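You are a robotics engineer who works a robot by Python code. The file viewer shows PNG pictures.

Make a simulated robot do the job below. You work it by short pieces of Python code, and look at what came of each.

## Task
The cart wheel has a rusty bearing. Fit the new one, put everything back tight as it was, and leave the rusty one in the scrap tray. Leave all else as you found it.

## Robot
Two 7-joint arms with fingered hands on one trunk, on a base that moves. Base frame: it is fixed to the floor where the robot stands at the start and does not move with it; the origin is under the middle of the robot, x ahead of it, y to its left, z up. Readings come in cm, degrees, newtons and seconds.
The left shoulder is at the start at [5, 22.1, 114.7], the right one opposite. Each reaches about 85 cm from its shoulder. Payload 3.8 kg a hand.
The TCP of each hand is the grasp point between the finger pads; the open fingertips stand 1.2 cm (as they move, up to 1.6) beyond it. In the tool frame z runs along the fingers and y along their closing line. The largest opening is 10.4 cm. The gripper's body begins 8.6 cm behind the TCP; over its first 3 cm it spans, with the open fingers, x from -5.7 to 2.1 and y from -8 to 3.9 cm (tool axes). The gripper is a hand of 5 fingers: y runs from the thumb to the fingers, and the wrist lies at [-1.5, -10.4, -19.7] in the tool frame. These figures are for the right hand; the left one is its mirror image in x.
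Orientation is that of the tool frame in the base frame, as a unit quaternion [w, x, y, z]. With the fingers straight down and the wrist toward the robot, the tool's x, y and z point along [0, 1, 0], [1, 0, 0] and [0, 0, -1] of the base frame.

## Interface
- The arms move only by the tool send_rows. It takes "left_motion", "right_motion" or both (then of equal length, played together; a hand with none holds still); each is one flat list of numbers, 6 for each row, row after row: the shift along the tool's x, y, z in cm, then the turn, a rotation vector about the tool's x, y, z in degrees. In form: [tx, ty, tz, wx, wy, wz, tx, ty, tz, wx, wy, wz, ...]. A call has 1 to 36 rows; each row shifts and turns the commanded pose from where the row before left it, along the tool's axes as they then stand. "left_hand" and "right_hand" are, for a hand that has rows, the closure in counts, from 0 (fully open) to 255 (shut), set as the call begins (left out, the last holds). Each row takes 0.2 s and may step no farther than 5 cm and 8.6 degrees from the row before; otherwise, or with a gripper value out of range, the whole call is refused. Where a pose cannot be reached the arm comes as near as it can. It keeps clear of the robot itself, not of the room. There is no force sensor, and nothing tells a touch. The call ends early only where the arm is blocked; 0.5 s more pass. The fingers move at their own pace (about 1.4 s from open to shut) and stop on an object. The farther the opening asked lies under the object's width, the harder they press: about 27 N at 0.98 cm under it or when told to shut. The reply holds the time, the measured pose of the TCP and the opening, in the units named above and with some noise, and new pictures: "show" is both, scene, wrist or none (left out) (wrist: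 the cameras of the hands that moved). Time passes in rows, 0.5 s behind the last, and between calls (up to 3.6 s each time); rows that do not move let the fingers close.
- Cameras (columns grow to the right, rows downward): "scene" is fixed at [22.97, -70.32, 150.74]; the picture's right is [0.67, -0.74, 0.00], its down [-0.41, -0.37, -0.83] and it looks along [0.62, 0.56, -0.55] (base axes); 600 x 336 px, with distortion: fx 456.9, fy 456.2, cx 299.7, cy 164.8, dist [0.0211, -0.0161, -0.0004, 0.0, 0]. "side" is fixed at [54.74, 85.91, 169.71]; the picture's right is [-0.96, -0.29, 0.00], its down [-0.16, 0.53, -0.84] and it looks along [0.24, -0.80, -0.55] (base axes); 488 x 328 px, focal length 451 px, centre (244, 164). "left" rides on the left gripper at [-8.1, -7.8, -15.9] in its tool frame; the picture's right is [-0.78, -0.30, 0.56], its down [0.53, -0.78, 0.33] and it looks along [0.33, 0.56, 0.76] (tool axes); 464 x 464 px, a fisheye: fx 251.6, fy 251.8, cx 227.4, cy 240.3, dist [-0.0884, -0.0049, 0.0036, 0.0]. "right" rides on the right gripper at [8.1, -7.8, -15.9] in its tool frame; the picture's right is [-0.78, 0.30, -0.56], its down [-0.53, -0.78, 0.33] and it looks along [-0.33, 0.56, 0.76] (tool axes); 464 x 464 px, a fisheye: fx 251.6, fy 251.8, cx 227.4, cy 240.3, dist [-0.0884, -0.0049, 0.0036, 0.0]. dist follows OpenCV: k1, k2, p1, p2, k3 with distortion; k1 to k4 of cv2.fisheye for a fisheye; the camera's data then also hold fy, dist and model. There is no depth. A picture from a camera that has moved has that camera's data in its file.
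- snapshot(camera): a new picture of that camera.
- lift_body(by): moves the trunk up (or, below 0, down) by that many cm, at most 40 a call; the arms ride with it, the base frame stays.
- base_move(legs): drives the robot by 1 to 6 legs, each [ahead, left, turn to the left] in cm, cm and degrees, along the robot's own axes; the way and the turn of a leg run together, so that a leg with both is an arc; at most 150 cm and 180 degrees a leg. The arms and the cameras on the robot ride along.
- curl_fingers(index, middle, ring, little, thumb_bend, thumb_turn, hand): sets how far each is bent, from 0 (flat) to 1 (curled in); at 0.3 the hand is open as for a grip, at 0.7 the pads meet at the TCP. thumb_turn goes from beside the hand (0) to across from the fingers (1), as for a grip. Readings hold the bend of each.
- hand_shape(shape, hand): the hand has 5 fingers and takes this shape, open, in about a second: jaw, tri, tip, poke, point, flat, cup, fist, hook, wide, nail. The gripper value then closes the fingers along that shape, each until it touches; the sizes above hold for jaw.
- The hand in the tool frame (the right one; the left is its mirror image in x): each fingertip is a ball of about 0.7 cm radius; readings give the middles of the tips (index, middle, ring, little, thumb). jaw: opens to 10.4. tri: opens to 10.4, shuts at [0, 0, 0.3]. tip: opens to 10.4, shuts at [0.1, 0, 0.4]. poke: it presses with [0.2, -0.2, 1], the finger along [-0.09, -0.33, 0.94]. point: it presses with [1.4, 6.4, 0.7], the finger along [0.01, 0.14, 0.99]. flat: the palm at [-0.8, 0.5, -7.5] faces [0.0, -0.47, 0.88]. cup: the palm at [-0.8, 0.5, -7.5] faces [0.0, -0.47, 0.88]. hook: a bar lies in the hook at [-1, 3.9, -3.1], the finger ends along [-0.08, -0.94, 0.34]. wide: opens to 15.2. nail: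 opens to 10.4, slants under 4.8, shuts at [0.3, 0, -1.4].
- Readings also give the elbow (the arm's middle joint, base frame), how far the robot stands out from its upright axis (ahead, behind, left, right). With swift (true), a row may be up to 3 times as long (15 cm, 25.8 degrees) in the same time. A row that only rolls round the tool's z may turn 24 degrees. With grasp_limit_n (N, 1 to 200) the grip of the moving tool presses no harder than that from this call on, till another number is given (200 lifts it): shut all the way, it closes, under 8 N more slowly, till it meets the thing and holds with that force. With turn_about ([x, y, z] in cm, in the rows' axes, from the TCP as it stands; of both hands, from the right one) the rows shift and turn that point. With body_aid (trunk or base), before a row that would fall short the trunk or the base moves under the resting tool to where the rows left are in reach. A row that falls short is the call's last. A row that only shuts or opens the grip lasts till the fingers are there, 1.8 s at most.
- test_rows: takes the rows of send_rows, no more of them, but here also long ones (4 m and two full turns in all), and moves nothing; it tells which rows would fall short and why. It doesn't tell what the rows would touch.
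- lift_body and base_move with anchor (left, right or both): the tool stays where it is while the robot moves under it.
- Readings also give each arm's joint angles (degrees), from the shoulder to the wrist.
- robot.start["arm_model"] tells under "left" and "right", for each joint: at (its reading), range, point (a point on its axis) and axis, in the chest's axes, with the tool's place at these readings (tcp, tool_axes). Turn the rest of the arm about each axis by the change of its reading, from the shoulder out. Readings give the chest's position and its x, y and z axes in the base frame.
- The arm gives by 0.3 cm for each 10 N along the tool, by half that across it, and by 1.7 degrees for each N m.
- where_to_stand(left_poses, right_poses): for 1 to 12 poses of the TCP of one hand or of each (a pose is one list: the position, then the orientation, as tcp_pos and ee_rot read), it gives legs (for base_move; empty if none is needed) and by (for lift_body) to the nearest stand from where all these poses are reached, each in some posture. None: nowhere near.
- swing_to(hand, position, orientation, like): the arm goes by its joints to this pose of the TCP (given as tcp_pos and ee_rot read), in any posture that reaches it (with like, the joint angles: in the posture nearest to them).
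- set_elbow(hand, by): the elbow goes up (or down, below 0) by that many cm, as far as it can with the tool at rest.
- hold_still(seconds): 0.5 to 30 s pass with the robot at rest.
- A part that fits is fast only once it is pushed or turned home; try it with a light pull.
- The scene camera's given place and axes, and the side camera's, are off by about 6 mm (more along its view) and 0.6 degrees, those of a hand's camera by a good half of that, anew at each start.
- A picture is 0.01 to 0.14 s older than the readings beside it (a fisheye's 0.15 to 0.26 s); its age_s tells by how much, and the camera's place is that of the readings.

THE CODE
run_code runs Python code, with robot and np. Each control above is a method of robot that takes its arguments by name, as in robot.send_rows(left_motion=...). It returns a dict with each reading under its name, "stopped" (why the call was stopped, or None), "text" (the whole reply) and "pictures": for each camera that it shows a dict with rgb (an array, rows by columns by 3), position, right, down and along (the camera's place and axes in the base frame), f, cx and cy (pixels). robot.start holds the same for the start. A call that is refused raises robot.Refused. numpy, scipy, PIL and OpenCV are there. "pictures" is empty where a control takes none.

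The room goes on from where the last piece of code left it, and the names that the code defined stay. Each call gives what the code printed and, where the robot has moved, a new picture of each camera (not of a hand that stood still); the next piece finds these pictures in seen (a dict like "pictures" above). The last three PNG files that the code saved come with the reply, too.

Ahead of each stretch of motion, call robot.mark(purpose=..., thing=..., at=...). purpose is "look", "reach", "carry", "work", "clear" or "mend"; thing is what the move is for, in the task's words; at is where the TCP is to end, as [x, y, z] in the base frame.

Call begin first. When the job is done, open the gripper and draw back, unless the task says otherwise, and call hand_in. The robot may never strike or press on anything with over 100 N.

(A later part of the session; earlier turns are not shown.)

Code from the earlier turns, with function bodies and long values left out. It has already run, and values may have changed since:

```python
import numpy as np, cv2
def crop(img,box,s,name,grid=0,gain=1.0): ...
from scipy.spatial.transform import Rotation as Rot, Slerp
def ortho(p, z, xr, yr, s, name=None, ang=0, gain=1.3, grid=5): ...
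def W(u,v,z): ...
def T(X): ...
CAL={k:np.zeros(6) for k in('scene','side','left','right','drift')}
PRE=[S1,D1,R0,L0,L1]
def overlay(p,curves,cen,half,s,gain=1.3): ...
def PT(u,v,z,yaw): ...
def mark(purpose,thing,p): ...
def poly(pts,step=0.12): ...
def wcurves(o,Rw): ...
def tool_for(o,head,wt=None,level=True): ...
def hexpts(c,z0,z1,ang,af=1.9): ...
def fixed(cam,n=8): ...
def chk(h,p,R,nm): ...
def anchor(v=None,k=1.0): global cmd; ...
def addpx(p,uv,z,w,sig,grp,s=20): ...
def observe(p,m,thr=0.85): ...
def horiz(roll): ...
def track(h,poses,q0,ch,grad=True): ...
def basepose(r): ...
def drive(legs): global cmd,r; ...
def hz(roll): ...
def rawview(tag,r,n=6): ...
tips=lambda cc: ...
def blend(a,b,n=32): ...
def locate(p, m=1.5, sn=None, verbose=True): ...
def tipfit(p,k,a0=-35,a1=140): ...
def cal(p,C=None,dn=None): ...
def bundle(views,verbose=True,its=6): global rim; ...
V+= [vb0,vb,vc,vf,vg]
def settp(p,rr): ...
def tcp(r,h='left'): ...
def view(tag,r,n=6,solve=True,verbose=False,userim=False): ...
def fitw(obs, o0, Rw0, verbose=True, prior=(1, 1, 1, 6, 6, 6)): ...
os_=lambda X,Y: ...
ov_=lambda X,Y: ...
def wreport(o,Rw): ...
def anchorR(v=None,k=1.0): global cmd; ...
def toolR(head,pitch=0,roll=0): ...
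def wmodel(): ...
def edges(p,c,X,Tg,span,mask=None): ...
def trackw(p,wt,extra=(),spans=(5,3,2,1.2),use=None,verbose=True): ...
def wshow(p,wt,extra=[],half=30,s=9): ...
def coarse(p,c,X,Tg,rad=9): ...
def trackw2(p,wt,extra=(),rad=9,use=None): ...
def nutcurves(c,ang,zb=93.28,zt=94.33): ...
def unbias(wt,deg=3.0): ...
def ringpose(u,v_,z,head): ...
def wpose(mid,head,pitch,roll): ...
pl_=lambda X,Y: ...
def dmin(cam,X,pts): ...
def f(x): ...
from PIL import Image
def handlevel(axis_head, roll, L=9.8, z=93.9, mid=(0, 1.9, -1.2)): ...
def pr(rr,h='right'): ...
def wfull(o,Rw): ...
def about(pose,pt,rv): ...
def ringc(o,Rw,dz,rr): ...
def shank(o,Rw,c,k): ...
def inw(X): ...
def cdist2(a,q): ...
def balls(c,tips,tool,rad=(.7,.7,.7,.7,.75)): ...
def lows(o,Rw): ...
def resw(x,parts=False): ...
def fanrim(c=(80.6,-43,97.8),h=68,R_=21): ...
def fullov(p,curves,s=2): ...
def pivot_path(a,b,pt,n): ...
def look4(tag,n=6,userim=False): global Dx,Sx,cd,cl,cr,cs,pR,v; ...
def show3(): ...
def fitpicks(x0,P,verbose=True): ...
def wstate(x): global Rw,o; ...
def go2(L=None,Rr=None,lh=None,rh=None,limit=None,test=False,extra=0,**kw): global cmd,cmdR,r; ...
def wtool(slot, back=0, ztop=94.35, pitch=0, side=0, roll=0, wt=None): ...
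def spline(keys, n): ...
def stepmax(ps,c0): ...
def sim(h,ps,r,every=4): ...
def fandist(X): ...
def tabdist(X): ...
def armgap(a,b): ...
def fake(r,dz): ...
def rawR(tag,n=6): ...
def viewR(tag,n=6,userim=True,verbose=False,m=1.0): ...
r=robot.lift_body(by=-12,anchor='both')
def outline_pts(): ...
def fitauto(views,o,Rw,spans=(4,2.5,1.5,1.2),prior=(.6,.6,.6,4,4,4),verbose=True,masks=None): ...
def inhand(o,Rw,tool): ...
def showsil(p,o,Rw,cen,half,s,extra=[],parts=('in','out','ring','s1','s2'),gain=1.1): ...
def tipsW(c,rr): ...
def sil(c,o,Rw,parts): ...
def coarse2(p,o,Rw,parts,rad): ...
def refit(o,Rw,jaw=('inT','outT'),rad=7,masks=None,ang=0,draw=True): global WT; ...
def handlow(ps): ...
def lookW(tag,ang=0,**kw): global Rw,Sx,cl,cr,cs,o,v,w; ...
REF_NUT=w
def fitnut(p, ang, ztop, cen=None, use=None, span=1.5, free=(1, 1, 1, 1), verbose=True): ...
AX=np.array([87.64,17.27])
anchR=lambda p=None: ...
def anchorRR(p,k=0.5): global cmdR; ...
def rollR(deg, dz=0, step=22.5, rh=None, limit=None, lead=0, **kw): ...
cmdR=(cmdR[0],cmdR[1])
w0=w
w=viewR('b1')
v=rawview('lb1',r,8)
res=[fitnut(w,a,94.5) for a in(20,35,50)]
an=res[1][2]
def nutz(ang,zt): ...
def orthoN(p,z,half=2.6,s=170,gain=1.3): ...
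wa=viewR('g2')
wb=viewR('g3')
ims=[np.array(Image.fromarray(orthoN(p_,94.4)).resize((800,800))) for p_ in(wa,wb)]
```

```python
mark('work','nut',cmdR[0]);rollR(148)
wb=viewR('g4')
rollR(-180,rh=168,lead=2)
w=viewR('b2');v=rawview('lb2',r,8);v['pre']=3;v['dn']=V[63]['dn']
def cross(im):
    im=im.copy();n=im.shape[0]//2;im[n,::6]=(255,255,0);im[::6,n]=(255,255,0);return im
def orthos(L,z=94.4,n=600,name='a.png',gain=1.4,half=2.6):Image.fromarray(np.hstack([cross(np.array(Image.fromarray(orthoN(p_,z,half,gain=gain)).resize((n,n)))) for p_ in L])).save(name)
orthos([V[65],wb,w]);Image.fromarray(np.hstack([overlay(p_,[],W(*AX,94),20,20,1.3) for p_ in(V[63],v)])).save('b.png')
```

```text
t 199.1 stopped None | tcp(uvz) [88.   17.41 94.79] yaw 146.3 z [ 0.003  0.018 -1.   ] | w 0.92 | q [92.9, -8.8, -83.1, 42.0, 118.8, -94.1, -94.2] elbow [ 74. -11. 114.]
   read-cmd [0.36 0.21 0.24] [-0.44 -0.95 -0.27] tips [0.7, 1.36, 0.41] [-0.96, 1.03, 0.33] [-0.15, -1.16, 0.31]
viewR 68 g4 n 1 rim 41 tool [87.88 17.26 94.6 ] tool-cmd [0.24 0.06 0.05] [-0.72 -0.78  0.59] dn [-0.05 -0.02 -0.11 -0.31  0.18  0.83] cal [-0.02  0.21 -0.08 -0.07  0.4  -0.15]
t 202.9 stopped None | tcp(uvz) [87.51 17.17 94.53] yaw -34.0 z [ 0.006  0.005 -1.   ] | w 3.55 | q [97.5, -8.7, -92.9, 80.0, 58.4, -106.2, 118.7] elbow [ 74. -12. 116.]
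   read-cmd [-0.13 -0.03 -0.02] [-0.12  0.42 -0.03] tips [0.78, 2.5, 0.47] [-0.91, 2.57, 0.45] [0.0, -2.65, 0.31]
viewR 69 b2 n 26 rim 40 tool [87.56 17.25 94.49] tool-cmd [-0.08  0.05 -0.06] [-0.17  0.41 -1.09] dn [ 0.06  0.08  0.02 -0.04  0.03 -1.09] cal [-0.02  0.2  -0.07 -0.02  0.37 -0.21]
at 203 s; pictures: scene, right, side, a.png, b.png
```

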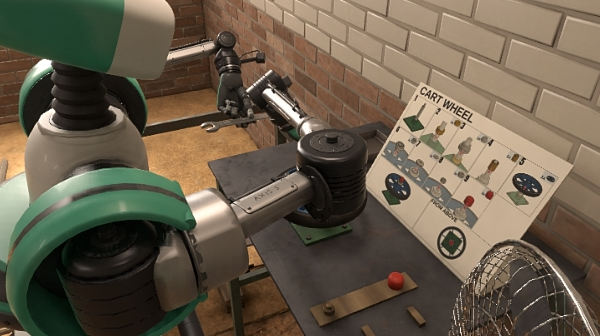

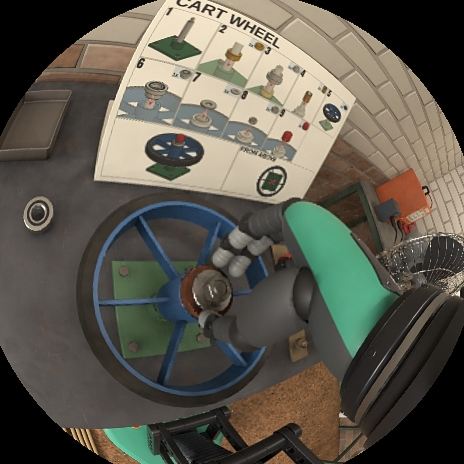

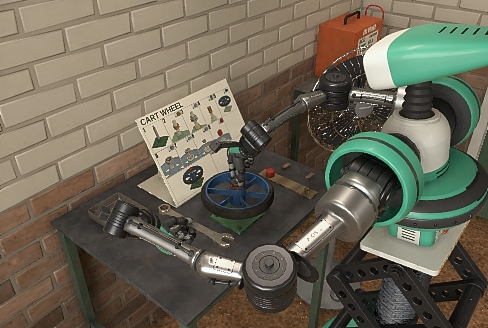

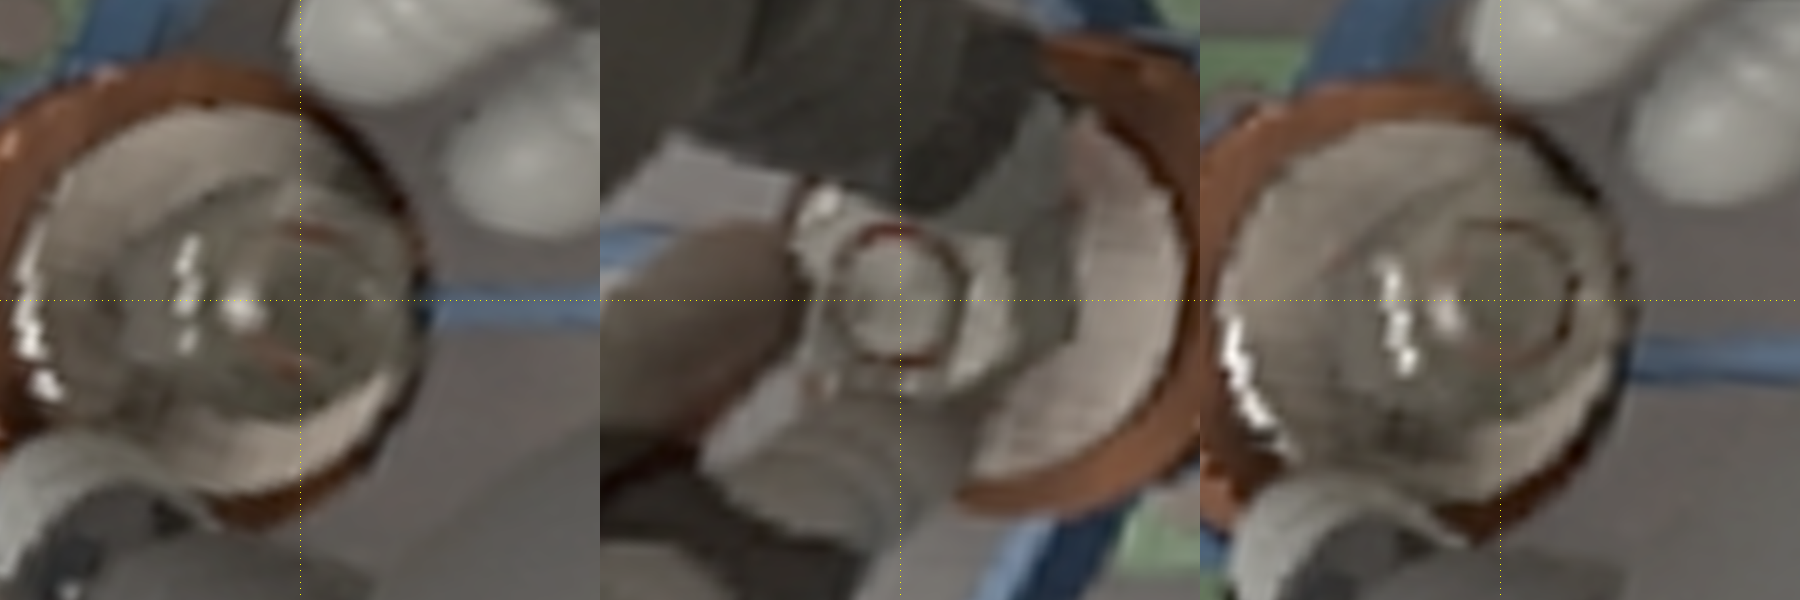

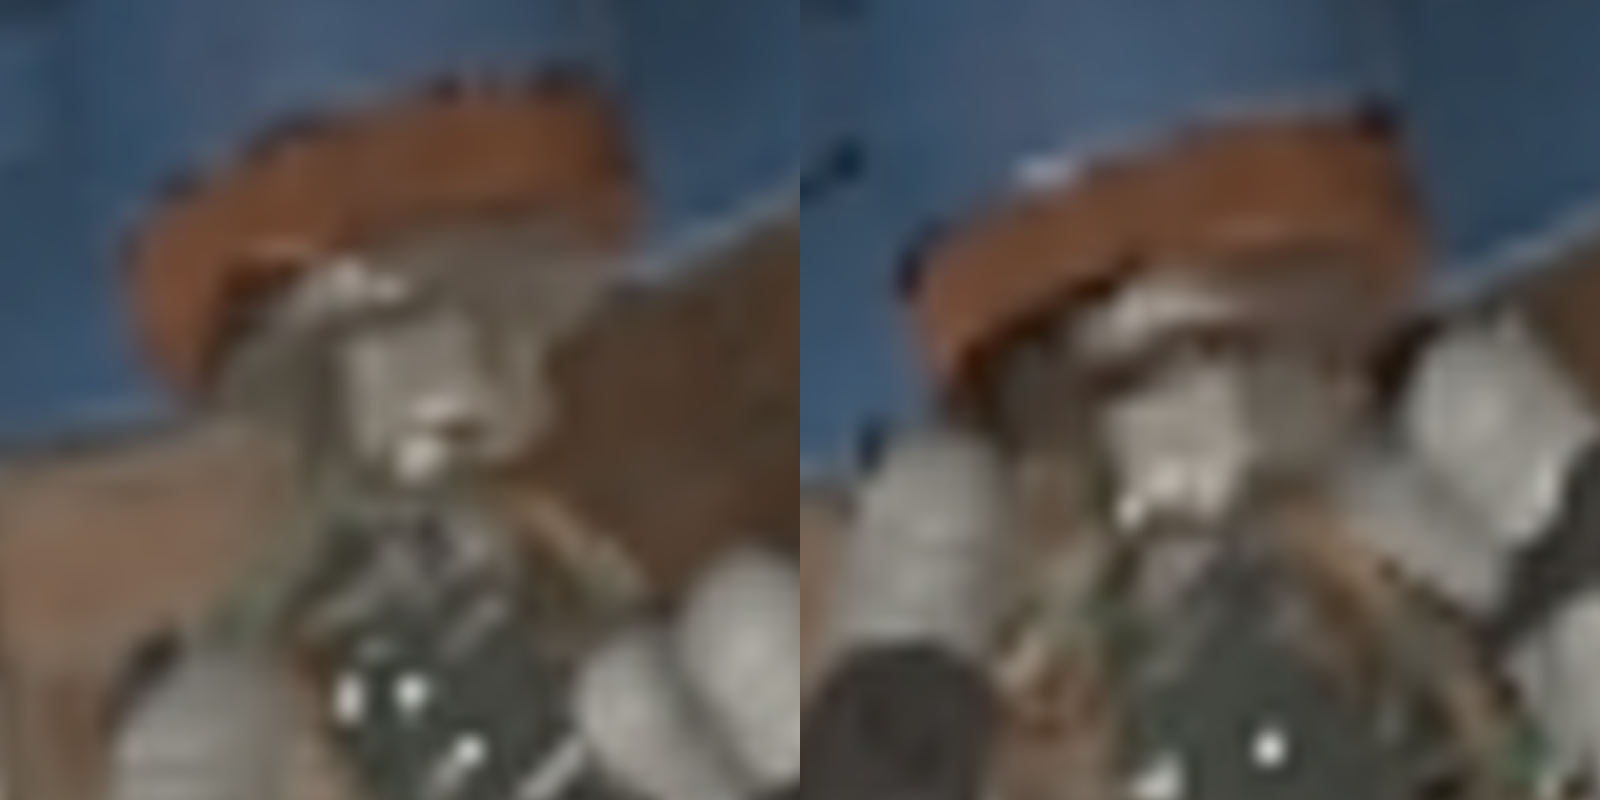

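```python
V[:]=[p_ for i,p_ in enumerate(V) if i not in(64,68,69)];bundle(PRE+V,False,3);print(CAL['right'].round(2));LPARK=V[63]
def peekR(tag,n=6):
    p=rawR(tag,n);locate(p,m=1.0,sn=np.array([.1,.1,.08,.25,.25,.6]),verbose=False);return p
def peekL(tag,n=8):
    p=rawview(tag,r,n);p['pre']=3;p['dn']=LPARK['dn'];p['norim']=False;return p
def stroke(deg,dz=0.0,back=True):
    global cmdR
    rollR(deg,rh=255,lead=1)
    if back:
        n=int(np.ceil(abs(deg)/22.5))+1;wt=np.ones(n);wt[0]=wt[-1]=0.5;cum=np.cumsum(wt)/wt.sum()*-deg
        ps=[cmdR]+[(cmdR[0],cmdR[1]@Rot.from_euler('z',-a,degrees=True).as_matrix()) for a in cum];ps.append((ps[-1][0]+[0,0,dz],ps[-1][1]))
        go2(None,ps,rh=170)
go2(None,[PT(87.66,17.22,94.66,-30)])
mark('work','nut',cmdR[0]);HL=[];HR=[]
for k in range(2):
    stroke(176 if k==0 else 180,0.05) if False else stroke(178,0.06)
    HR.append(peekR('b%d'%(k+3)));HL.append(peekL('lb'))
orthos([w]+HR);Image.fromarray(np.hstack([overlay(p_,[],W(*AX,94),15,20,1.3) for p_ in[v]+HL])).save('b.png')
```

```text
[-0.06  0.2  -0.08 -0.05  0.36 -0.24]
t 203.7 stopped None | tcp(uvz) [87.52 17.27 94.81] yaw -29.9 z [ 0.008  0.002 -1.   ] | w 3.55 | q [97.9, -7.4, -93.0, 82.1, 57.7, -104.6, 115.8] elbow [ 74. -12. 116.]
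   read-cmd [-0.14  0.05  0.15] [-0.35  0.35 -0.1 ] tips [0.78, 2.5, 0.47] [-0.91, 2.57, 0.45] [0.0, -2.65, 0.31]
t 207.4 stopped None | tcp(uvz) [88.18 17.53 94.81] yaw 147.8 z [ 0.008  0.015 -1.   ] | w 0.48 | q [93.9, -10.3, -84.1, 39.7, 119.5, -95.3, -96.4] elbow [ 74. -11. 114.]
   read-cmd [0.52 0.31 0.15] [-0.06 -0.96  0.18] tips [1.21, 1.38, 0.43] [-1.03, -0.52, -0.36] [-0.14, -0.99, 0.22]
t 211.2 stopped None | tcp(uvz) [87.64 17.17 94.82] yaw -30.1 z [ 0.003  0.005 -1.   ] | w 3.53 | q [100.2, -7.5, -94.5, 81.8, 60.6, -103.0, 116.5] elbow [ 74. -12. 117.]
   read-cmd [-0.02 -0.05  0.1 ] [0.01 0.35 0.11] tips [0.84, 2.35, 0.44] [-0.69, 2.51, 0.28] [0.02, -2.43, 0.27]
t 214.9 stopped None | tcp(uvz) [87.94 17.68 94.83] yaw 148.2 z [ 0.008  0.018 -1.   ] | w 0.96 | q [93.0, -11.0, -81.9, 38.9, 117.4, -96.2, -96.6] elbow [ 73. -10. 114.]
   read-cmd [0.28 0.46 0.11] [-0.13 -1.11 -0.18] tips [0.75, 1.32, 0.31] [-0.72, 0.78, 0.27] [-0.13, -1.24, 0.28]
t 218.3 stopped None | tcp(uvz) [87.65 17.2  94.78] yaw -30.0 z [ 0.007  0.006 -1.   ] | w 3.6 | q [98.7, -7.2, -93.1, 82.2, 58.4, -104.3, 116.0] elbow [ 74. -12. 116.]
   read-cmd [-0.01 -0.02 -0.  ] [-0.17  0.53  0.  ] tips [0.85, 2.44, 0.37] [-0.82, 2.47, 0.41] [-0.02, -2.45, 0.27]
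at 218 s; pictures: scene, right, side, a.png, b.png
```

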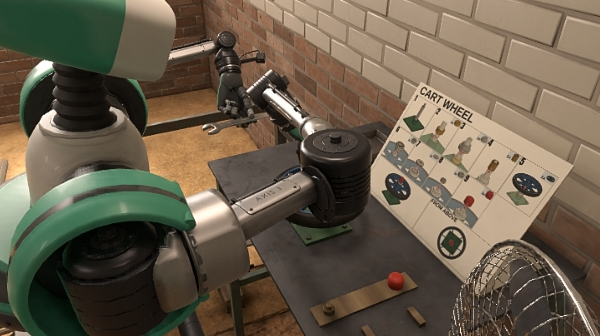

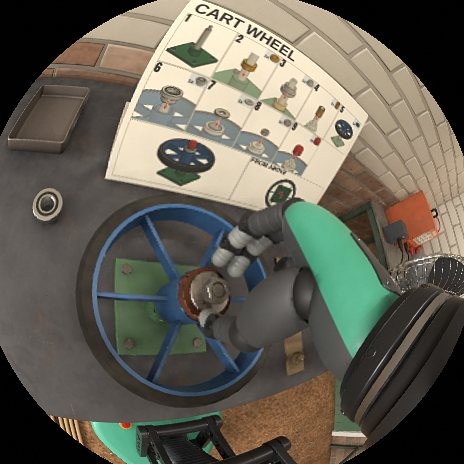

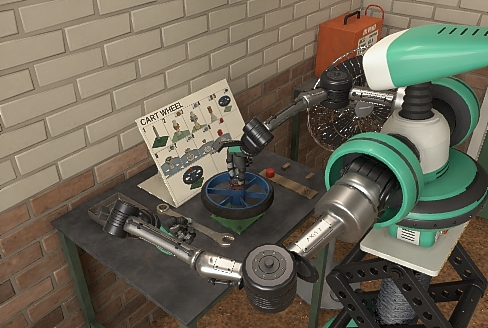

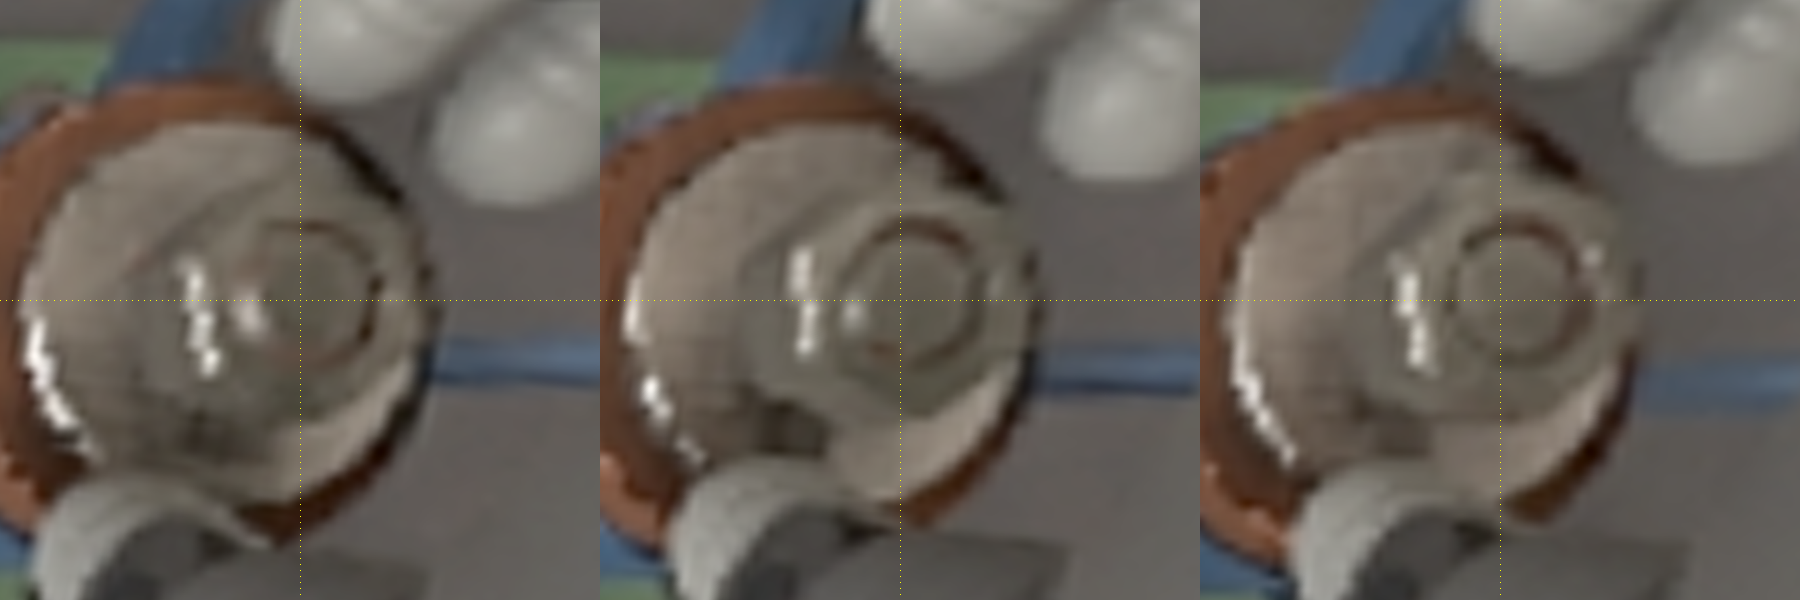

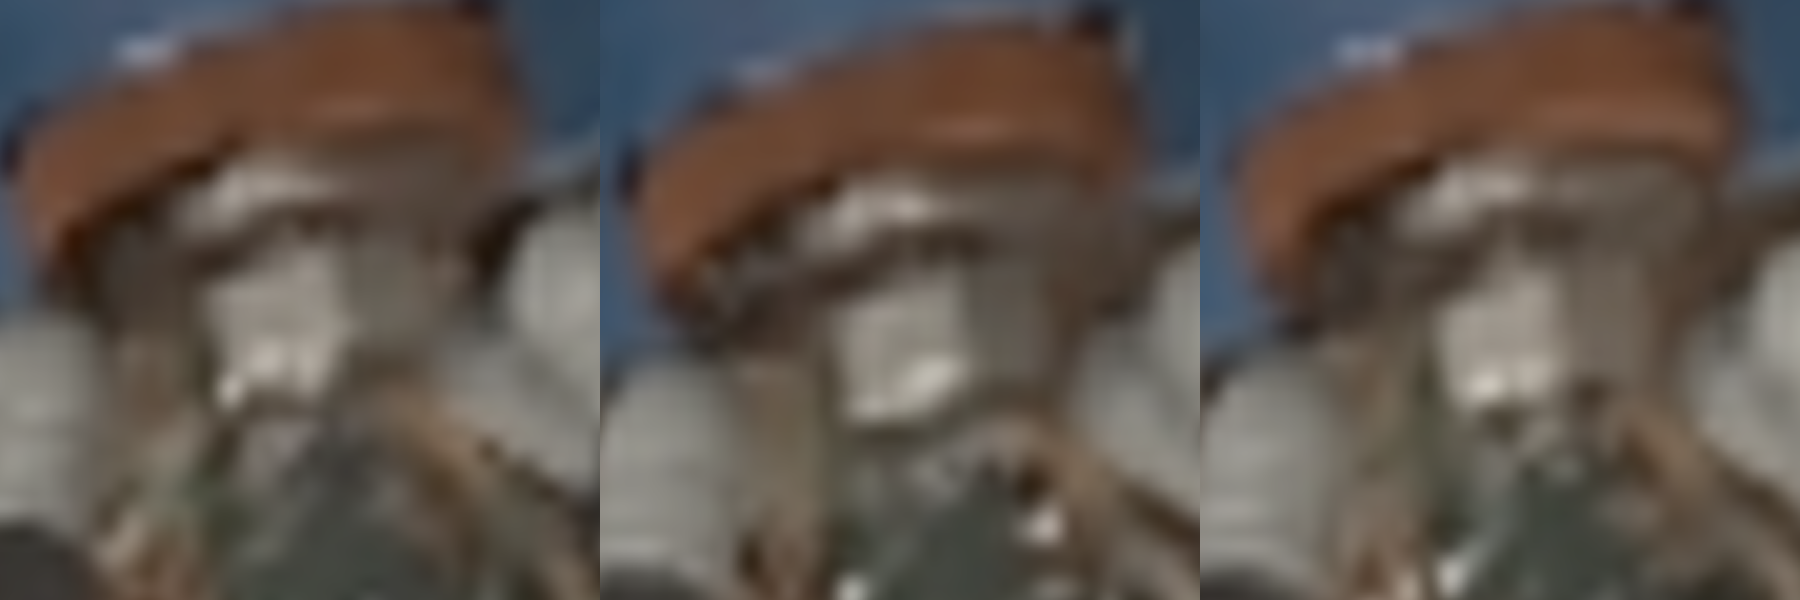

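```python
def stroke(deg,back=None,dz=0.0,limit=15):
    rollR(deg,rh=255,lead=1,limit=limit)
    if back:
        n=int(np.ceil(abs(back)/22.5))+1;wt=np.ones(n);wt[0]=wt[-1]=0.5;cum=np.cumsum(wt)/wt.sum()*back
        ps=[cmdR]+[(cmdR[0],cmdR[1]@Rot.from_euler('z',-a,degrees=True).as_matrix()) for a in cum];ps.append((ps[-1][0]+[0,0,dz],ps[-1][1]))
        go2(None,ps,rh=172)
mark('work','nut',cmdR[0])
for k,(a,b) in enumerate([(164,-180),(180,-180),(180,-180)]):
    stroke(a,b,0.08)
    HR.append(peekR('b'));HL.append(peekL('lb'))
orthos(HR[-3:]);Image.fromarray(np.hstack([overlay(p_,[],W(*AX,94.2),15,20,1.3) for p_ in HL[-3:]])).save('b.png')
```

```text
t 222.0 stopped None | tcp(uvz) [87.9  17.42 94.92] yaw 134.3 z [ 0.008  0.013 -1.   ] | w 1.12 | q [91.2, -2.1, -80.6, 53.6, 115.7, -86.2, -79.9] elbow [ 75. -15. 113.]
   read-cmd [0.24 0.2  0.14] [-0.19 -0.83 -0.33] tips [0.94, 1.22, 0.39] [-0.9, 0.91, 0.44] [-0.11, -1.38, 0.19]
t 225.4 stopped None | tcp(uvz) [87.85 17.07 95.17] yaw -46.3 z [ 0.001  0.001 -1.   ] | w 3.6 | q [97.4, -13.2, -91.4, 71.8, 61.0, -112.0, 125.7] elbow [ 73.  -9. 116.]
   read-cmd [ 0.19 -0.15  0.31] [-0.02  0.1   0.25] tips [0.84, 2.42, 0.45] [-0.9, 2.44, 0.36] [-0.03, -2.49, 0.37]
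t 228.8 stopped None | tcp(uvz) [87.79 17.31 94.97] yaw 134.4 z [ 0.006  0.011 -1.   ] | w 1.08 | q [92.9, -1.9, -83.7, 53.6, 119.0, -85.0, -80.6] elbow [ 75. -15. 114.]
   read-cmd [0.13 0.09 0.11] [-0.21 -0.72 -0.45] tips [0.81, 1.16, 0.4] [-1.02, 0.88, 0.41] [-0.03, -1.58, 0.18]
t 232.5 stopped None | tcp(uvz) [87.66 17.3  94.93] yaw -45.9 z [ 0.007  0.007 -1.   ] | w 3.36 | q [99.8, -13.4, -94.1, 71.9, 64.5, -109.7, 126.9] elbow [ 74.  -9. 117.]
   read-cmd [-0.    0.08 -0.01] [ 0.01  0.57 -0.11] tips [0.82, 2.32, 0.44] [-0.87, 2.42, 0.35] [-0.04, -2.52, 0.26]
t 235.7 stopped None | tcp(uvz) [87.71 17.29 94.95] yaw 134.3 z [ 0.    0.01 -1.  ] | w 1.06 | q [91.8, -1.9, -81.5, 53.7, 117.0, -86.2, -79.8] elbow [ 75. -15. 113.]
   read-cmd [0.05 0.07 0.01] [-0.39 -0.41 -0.33] tips [0.92, 1.21, 0.38] [-0.92, 1.05, 0.28] [-0.24, -1.36, 0.24]
t 239.4 stopped None | tcp(uvz) [87.78 17.05 95.19] yaw -45.9 z [ 0.006  0.004 -1.   ] | w 3.27 | q [101.0, -13.2, -94.6, 72.4, 65.8, -109.4, 127.1] elbow [ 73.  -9. 117.]
   read-cmd [ 0.12 -0.17  0.17] [-0.08  0.43 -0.11] tips [0.9, 2.4, 0.39] [-0.87, 2.41, 0.4] [-0.06, -2.52, 0.27]
at 239 s; pictures: scene, right, side, a.png, b.png
```

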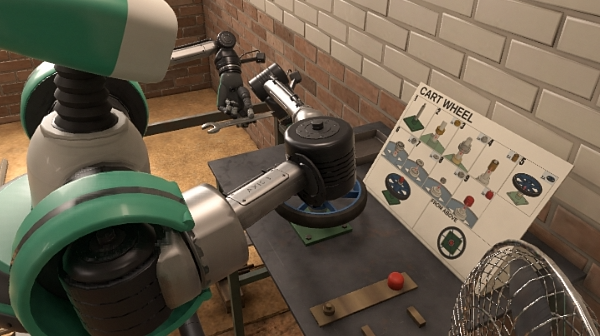

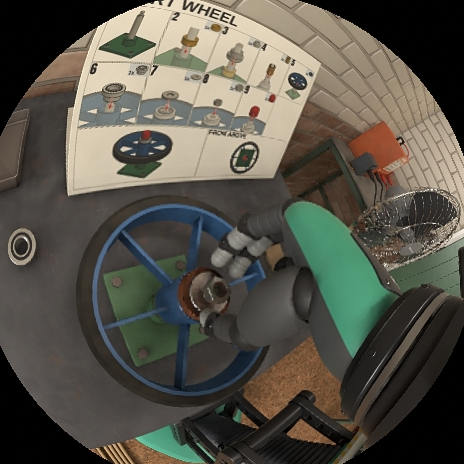

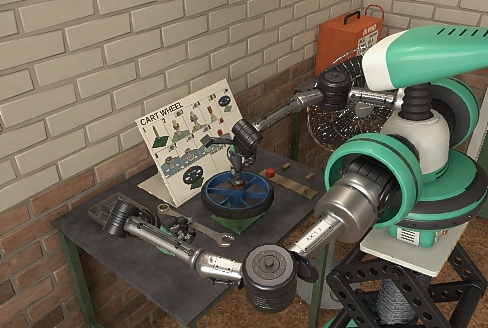

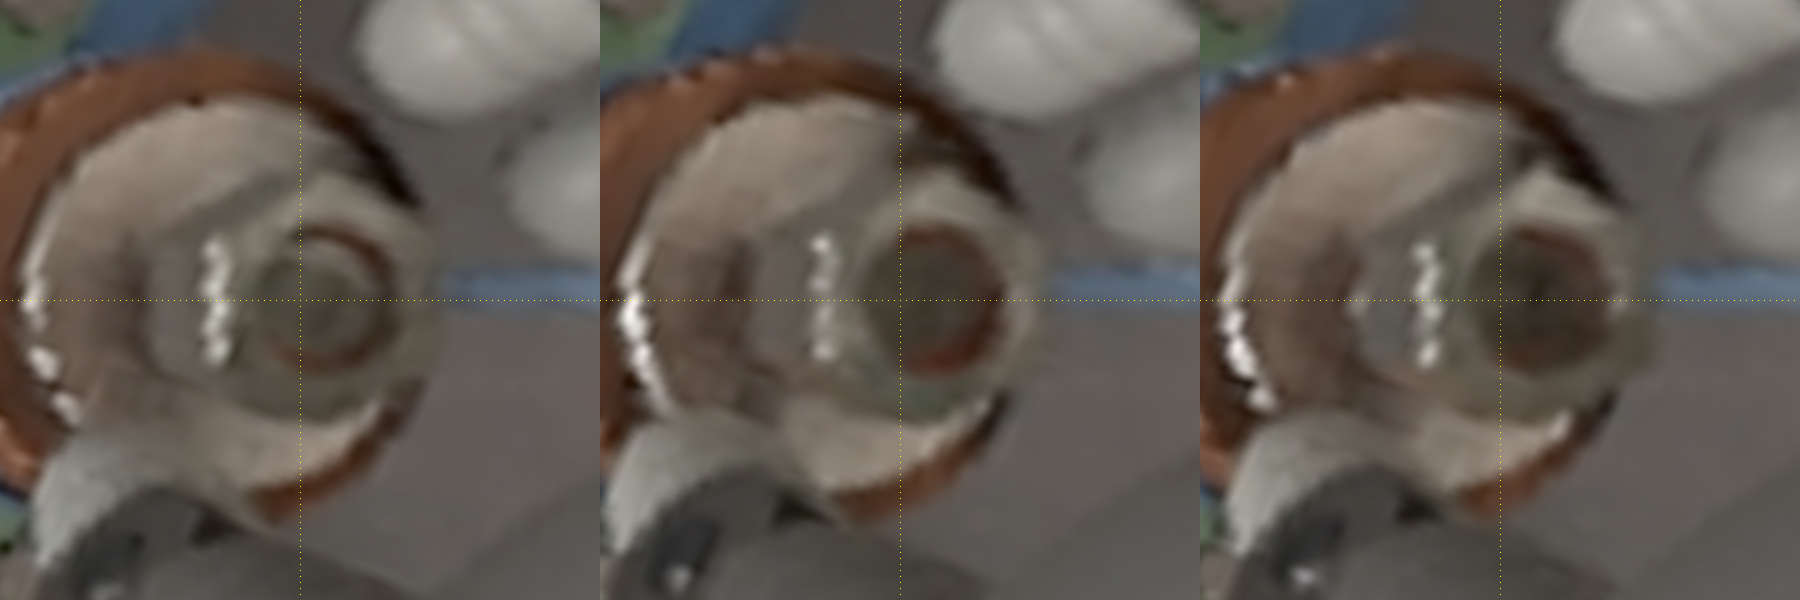

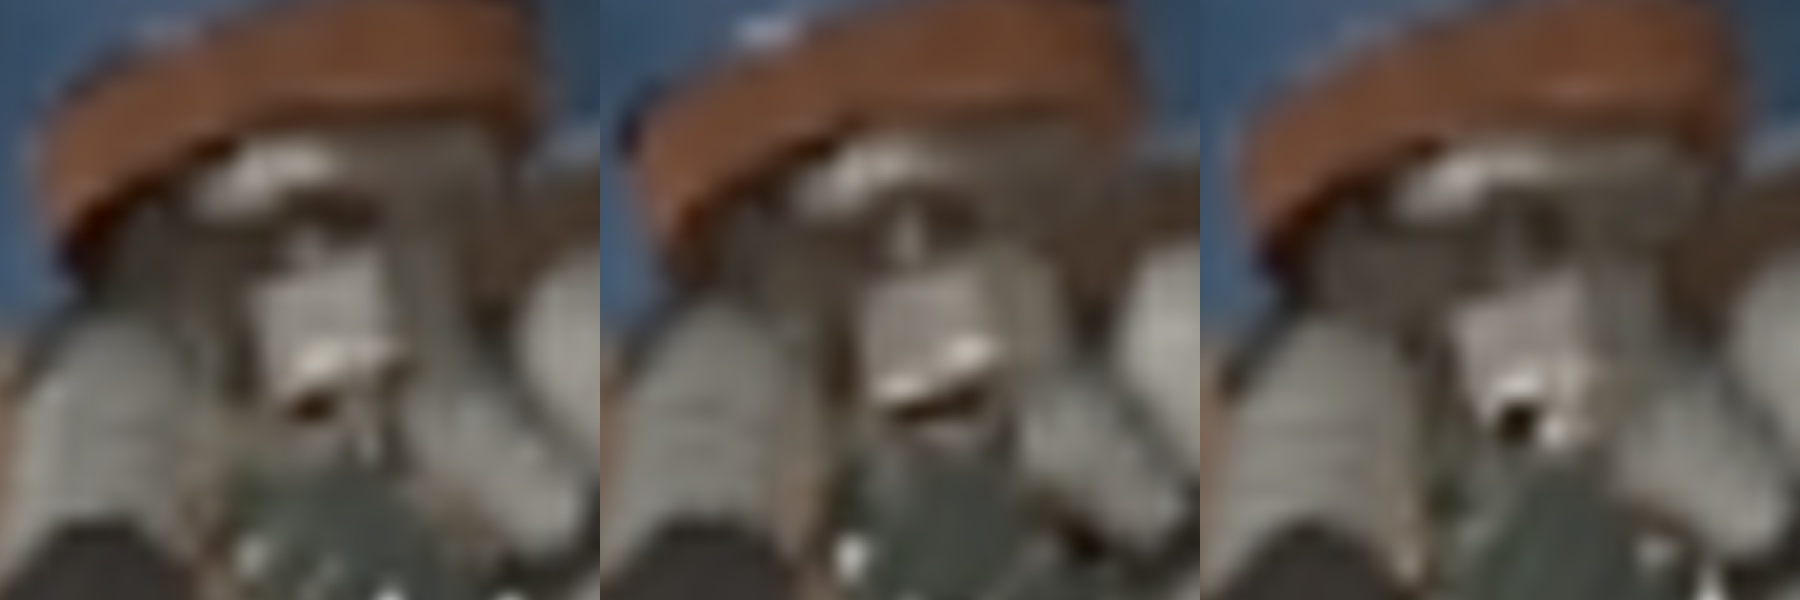

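```python
mark('work','nut',cmdR[0])
for k in range(3):
    stroke(180,-180,0.08)
    HR.append(peekR('b'));HL.append(peekL('lb'))
orthos(HR[-3:]);Image.fromarray(np.hstack([overlay(p_,[],W(*AX,94.3),15,20,1.3) for p_ in HL[-3:]])).save('b.png')
```

```text
t 242.5 stopped None | tcp(uvz) [87.63 17.47 95.26] yaw 134.2 z [ 0.003  0.006 -1.   ] | w 1.13 | q [91.6, -2.0, -81.7, 53.6, 116.8, -85.9, -79.9] elbow [ 75. -15. 114.]
   read-cmd [-0.03  0.25  0.24] [-0.17 -0.36 -0.22] tips [0.8, 1.26, 0.38] [-0.91, 0.92, 0.24] [-0.1, -1.48, 0.16]
t 246.1 stopped None | tcp(uvz) [87.69 17.2  95.2 ] yaw -45.9 z [ 0.001  0.001 -1.   ] | w 3.63 | q [99.5, -13.2, -93.8, 72.1, 64.2, -110.1, 126.6] elbow [ 73.  -9. 117.]
   read-cmd [ 0.03 -0.02  0.1 ] [-0.02  0.1  -0.11] tips [0.81, 2.37, 0.41] [-0.92, 2.46, 0.38] [-0.04, -2.53, 0.17]
t 249.2 stopped None | tcp(uvz) [87.83 17.37 95.23] yaw 133.9 z [ 0.007  0.014 -1.   ] | w 0.92 | q [91.6, -2.0, -80.9, 53.7, 116.1, -86.1, -79.6] elbow [ 75. -15. 113.]
   read-cmd [0.17 0.15 0.13] [-0.31 -0.86  0.14] tips [0.94, 1.17, 0.4] [-0.85, 1.03, 0.27] [-0.07, -1.35, 0.3]
t 252.6 stopped None | tcp(uvz) [87.63 17.15 95.15] yaw -45.9 z [ 0.006  0.001 -1.   ] | w 3.54 | q [100.0, -13.1, -93.7, 72.5, 64.4, -110.3, 126.9] elbow [ 73.  -9. 117.]
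   read-cmd [-0.03 -0.07 -0.03] [-0.17  0.3  -0.11] tips [0.88, 2.39, 0.46] [-0.78, 2.46, 0.34] [-0.01, -2.51, 0.36]
t 256.1 stopped None | tcp(uvz) [87.77 17.38 95.35] yaw 134.3 z [ 0.004  0.012 -1.   ] | w 1.33 | q [92.2, -1.8, -81.4, 54.0, 117.1, -86.2, -79.7] elbow [ 75. -15. 113.]
   read-cmd [0.11 0.16 0.17] [-0.35 -0.63 -0.33] tips [0.87, 1.22, 0.44] [-1.02, 0.95, 0.28] [-0.09, -1.49, 0.27]
t 259.6 stopped None | tcp(uvz) [87.73 17.11 95.46] yaw -45.9 z [ 0.004  0.005 -1.   ] | w 3.34 | q [99.2, -13.1, -93.3, 72.2, 63.7, -110.5, 126.6] elbow [ 73.  -9. 116.]
   read-cmd [ 0.07 -0.11  0.2 ] [ 0.05  0.34 -0.11] tips [0.89, 2.35, 0.4] [-0.89, 2.41, 0.38] [0.03, -2.52, 0.25]
at 260 s; pictures: scene, side, a.png, b.png
```

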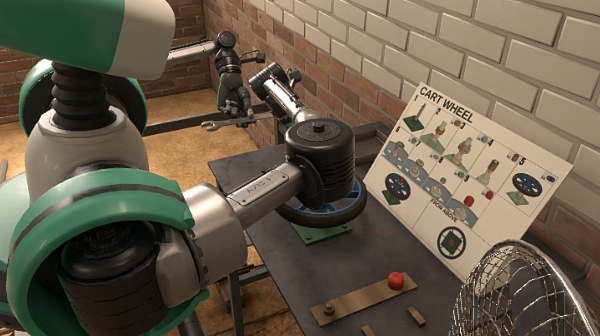

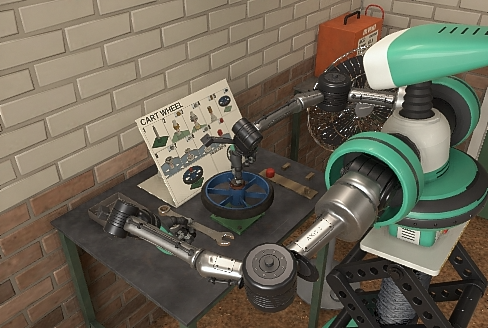

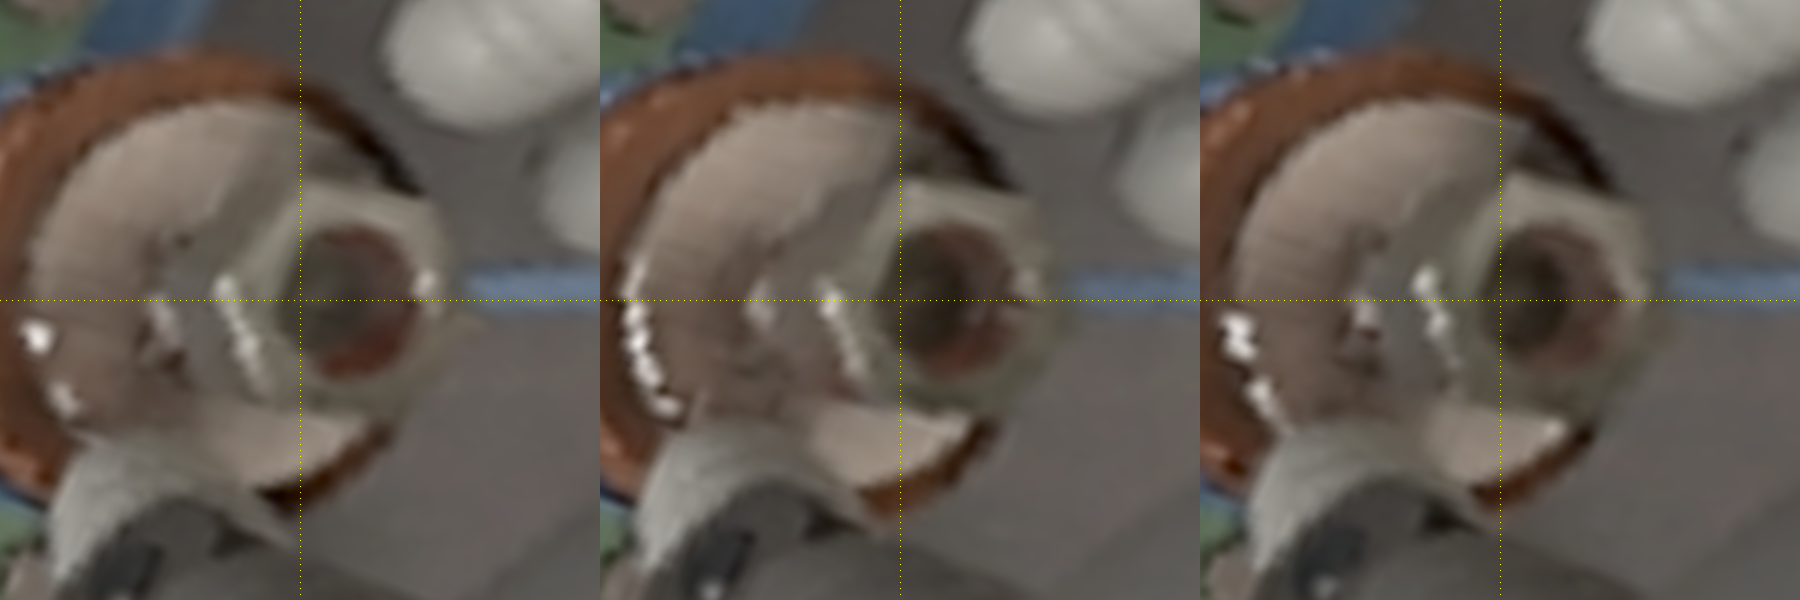

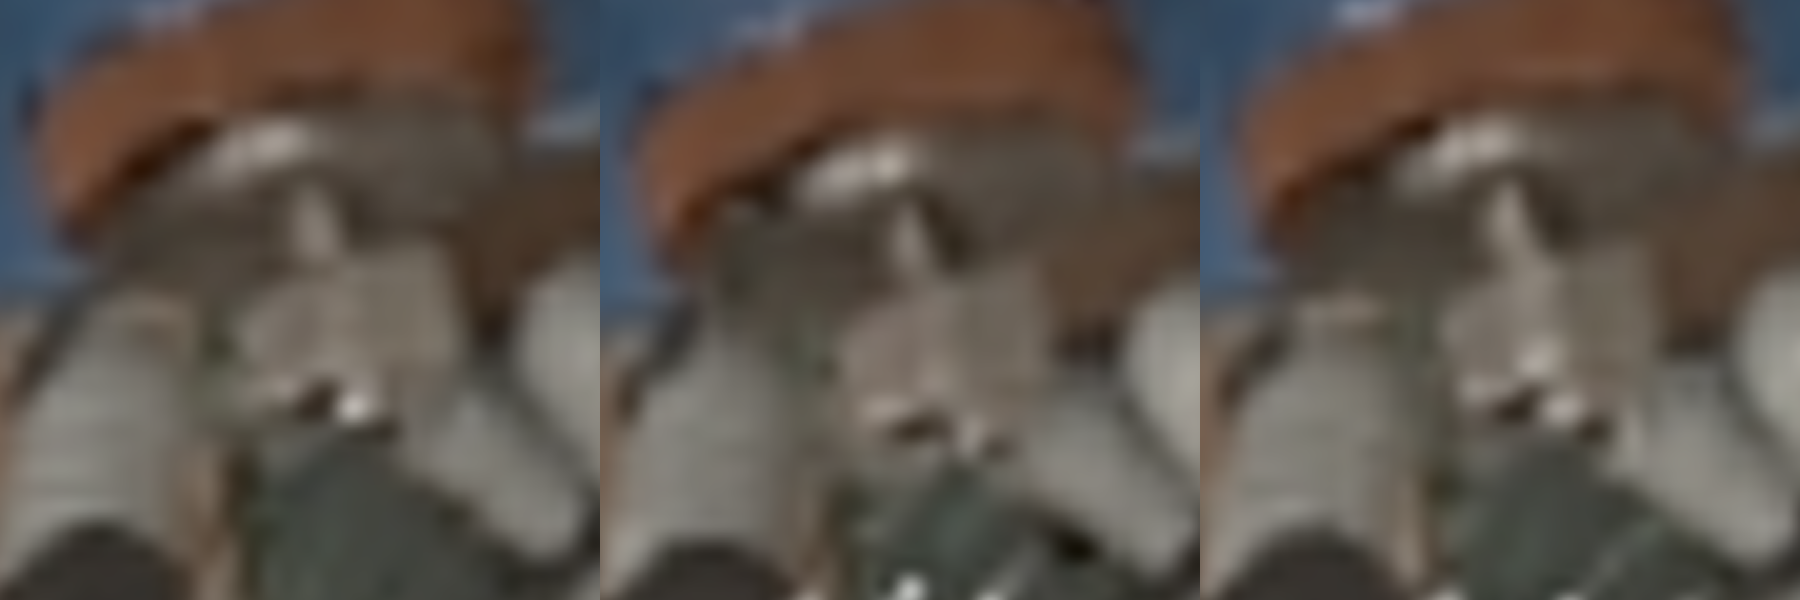

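```python
NUT_FREE=HR[-1]
print(T(cal(HR[-1])['tool'][0]).round(2),T(cmdR[0]).round(2))
mark('reach','nut',W(*AX,95.1));go2(None,[PT(87.64,17.26,95.1,-42)])
go2(None,[],rh=255,limit=10,extra=1)
wa=peekR('ng')
ps=[PT(87.64,17.26,z,-42) for z in(95.3,95.7,96.3,97.0)]
mark('carry','nut',ps[-1][0]);go2(None,ps)
wb=peekR('nl');vl=peekL('nl')
Image.fromarray(np.hstack([crop(p_['rgb'],(175,245,265,335),8,None,0,1.4) for p_ in(wa,wb)])).save('a.png');Image.fromarray(overlay(vl,[],W(*AX,95.3),22,20,1.3)).save('b.png')
```

```text
[87.66 17.16 95.25] [87.66 17.22 95.26]
t 260.3 stopped None | tcp(uvz) [87.58 17.08 95.18] yaw -41.9 z [ 0.007  0.003 -1.   ] | w 3.34 | q [99.3, -11.7, -93.6, 75.0, 62.7, -108.8, 124.3] elbow [ 74. -10. 116.]
   read-cmd [-0.06 -0.18  0.08] [-0.21  0.41 -0.09] tips [0.89, 2.35, 0.4] [-0.89, 2.41, 0.38] [0.03, -2.52, 0.25]
t 261.6 stopped None | tcp(uvz) [87.73 17.03 95.29] yaw -42.0 z [ 0.003  0.005 -1.   ] | w 1.12 | q [99.3, -11.8, -93.6, 74.9, 62.8, -108.8, 124.2] elbow [ 74. -10. 117.]
   read-cmd [ 0.09 -0.23  0.19] [0.04 0.34 0.05] tips [0.86, 1.12, 0.49] [-1.01, 1.16, 0.45] [-0.16, -1.52, 0.24]
t 262.9 stopped None | tcp(uvz) [87.83 17.18 97.24] yaw -42.0 z [ 0.003  0.005 -1.   ] | w 1.12 | q [100.8, -11.9, -91.8, 74.3, 63.3, -110.2, 122.8] elbow [ 73. -10. 118.]
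   read-cmd [ 0.19 -0.08  0.24] [0.04 0.34 0.05] tips [0.86, 1.12, 0.49] [-0.82, 1.12, 0.3] [-0.13, -1.48, 0.29]
at 263 s; pictures: scene, right, side, a.png, b.png
```

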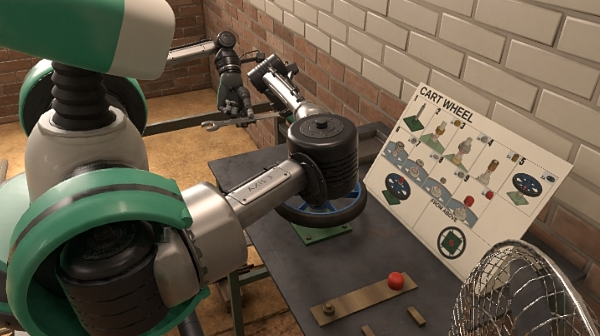

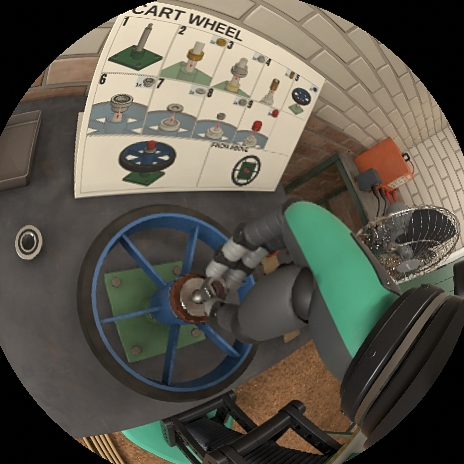

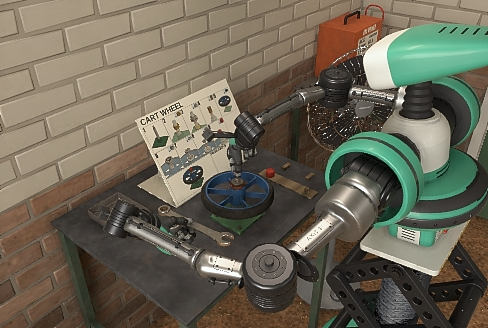

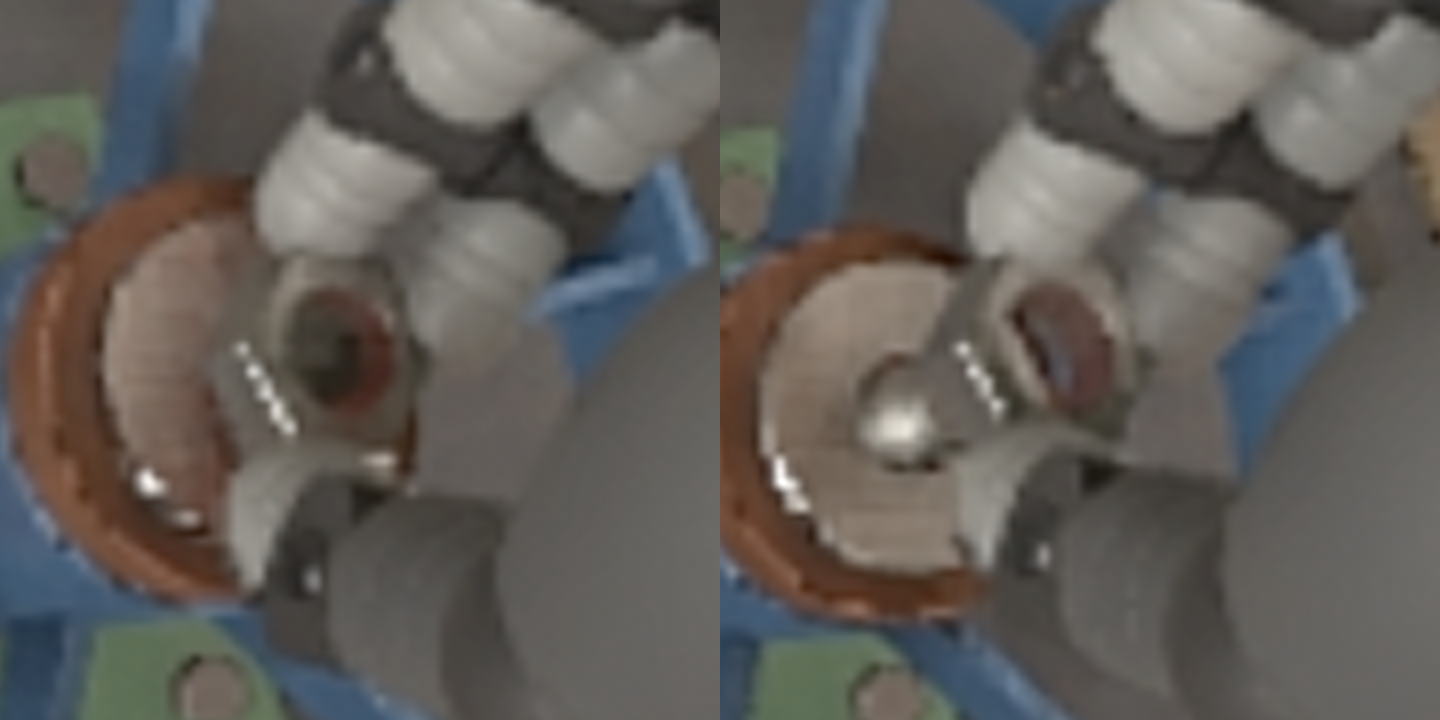

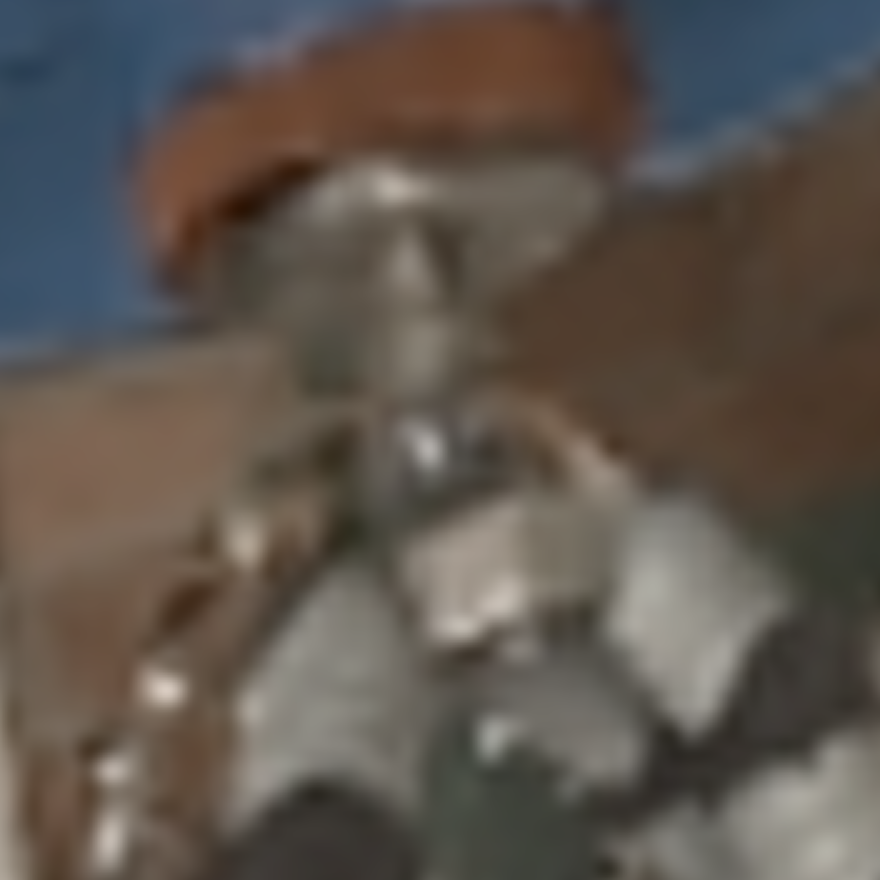

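```python
ps=spline([cmdR,PT(86.8,8,96.3,-37),PT(85.3,-2,91.5,-28),PT(85,-6.5,85,-22),PT(85,-6.7,82.3,-20)],12)+[PT(85,-6.7,81.85,-20)]
print(stepmax(ps,cmdR));sR=sim('right',ps,r,3);print([round(fandist(np.array([W(*s_[1])])),1) for s_ in sR[::3]],[T(p_[0]).round(1).tolist() for p_ in ps[3:8]])
mark('carry','nut',ps[-1][0]);go2(None,ps)
w=viewR('nutdown',userim=False);Image.fromarray(crop(w['rgb'],(165,235,285,345),8,None,0,1.4)).save('a.png')
```

```text
(np.float64(2.9), np.float64(2.4))
2 [87. 10. 97.] m 5 e 0.0 [ 101.    3.  -92.   93.   63. -110.  123.] el [ 75. -17. 118.] wr [ 78.  15. 116.]
5 [86.  2. 94.] m 10 e 0.0 [ 100.   21.  -95.  112.   59. -105.  120.] el [ 74. -26. 117.] wr [ 76.   6. 114.]
8 [85. -4. 89.] m 20 e 0.0 [  97.   36. -103.  123.   49.  -95.  115.] el [ 71. -33. 115.] wr [ 75.  -1. 109.]
11 [85. -7. 82.] m 22 e 0.0 [  92.   40. -111.  122.   38.  -85.  113.] el [ 69. -35. 113.] wr [ 75.  -5. 102.]
12 [85. -7. 82.] m 22 e 0.0 [  92.   40. -111.  122.   37.  -85.  113.] el [ 69. -35. 113.] wr [ 75.  -5. 102.]
[np.float64(21.9), np.float64(15.2), np.float64(11.4), np.float64(8.7), np.float64(8.3)] [[86.7, 7.3, 96.1], [86.3, 4.7, 95.4], [85.9, 2.2, 94.3], [85.5, -0.2, 92.8], [85.3, -2.5, 91.1]]
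t 266.0 stopped None | tcp(uvz) [84.99 -6.77 82.05] yaw -20.2 z [-0.002  0.001 -1.   ] | w 0.98 | q [99.0, 38.2, -117.6, 122.9, 40.4, -81.6, 117.1] elbow [ 70. -35. 115.]
   read-cmd [-0.01 -0.07  0.2 ] [0.12 0.03 0.17] tips [0.86, 1.12, 0.49] [-0.93, 0.96, 0.4] [-0.13, -1.48, 0.29]
viewR 67 nutdown n 12 rim 0 tool [84.96 -6.81 81.9 ] tool-cmd [-0.04 -0.11  0.05] [ 0.06 -0.18  0.1 ] dn [ 0.02 -0.06 -0.03 -0.07 -0.2  -0.08] cal [-0.05  0.21 -0.07 -0.05  0.37 -0.25]
at 266 s; pictures: scene, right, side, a.png
```

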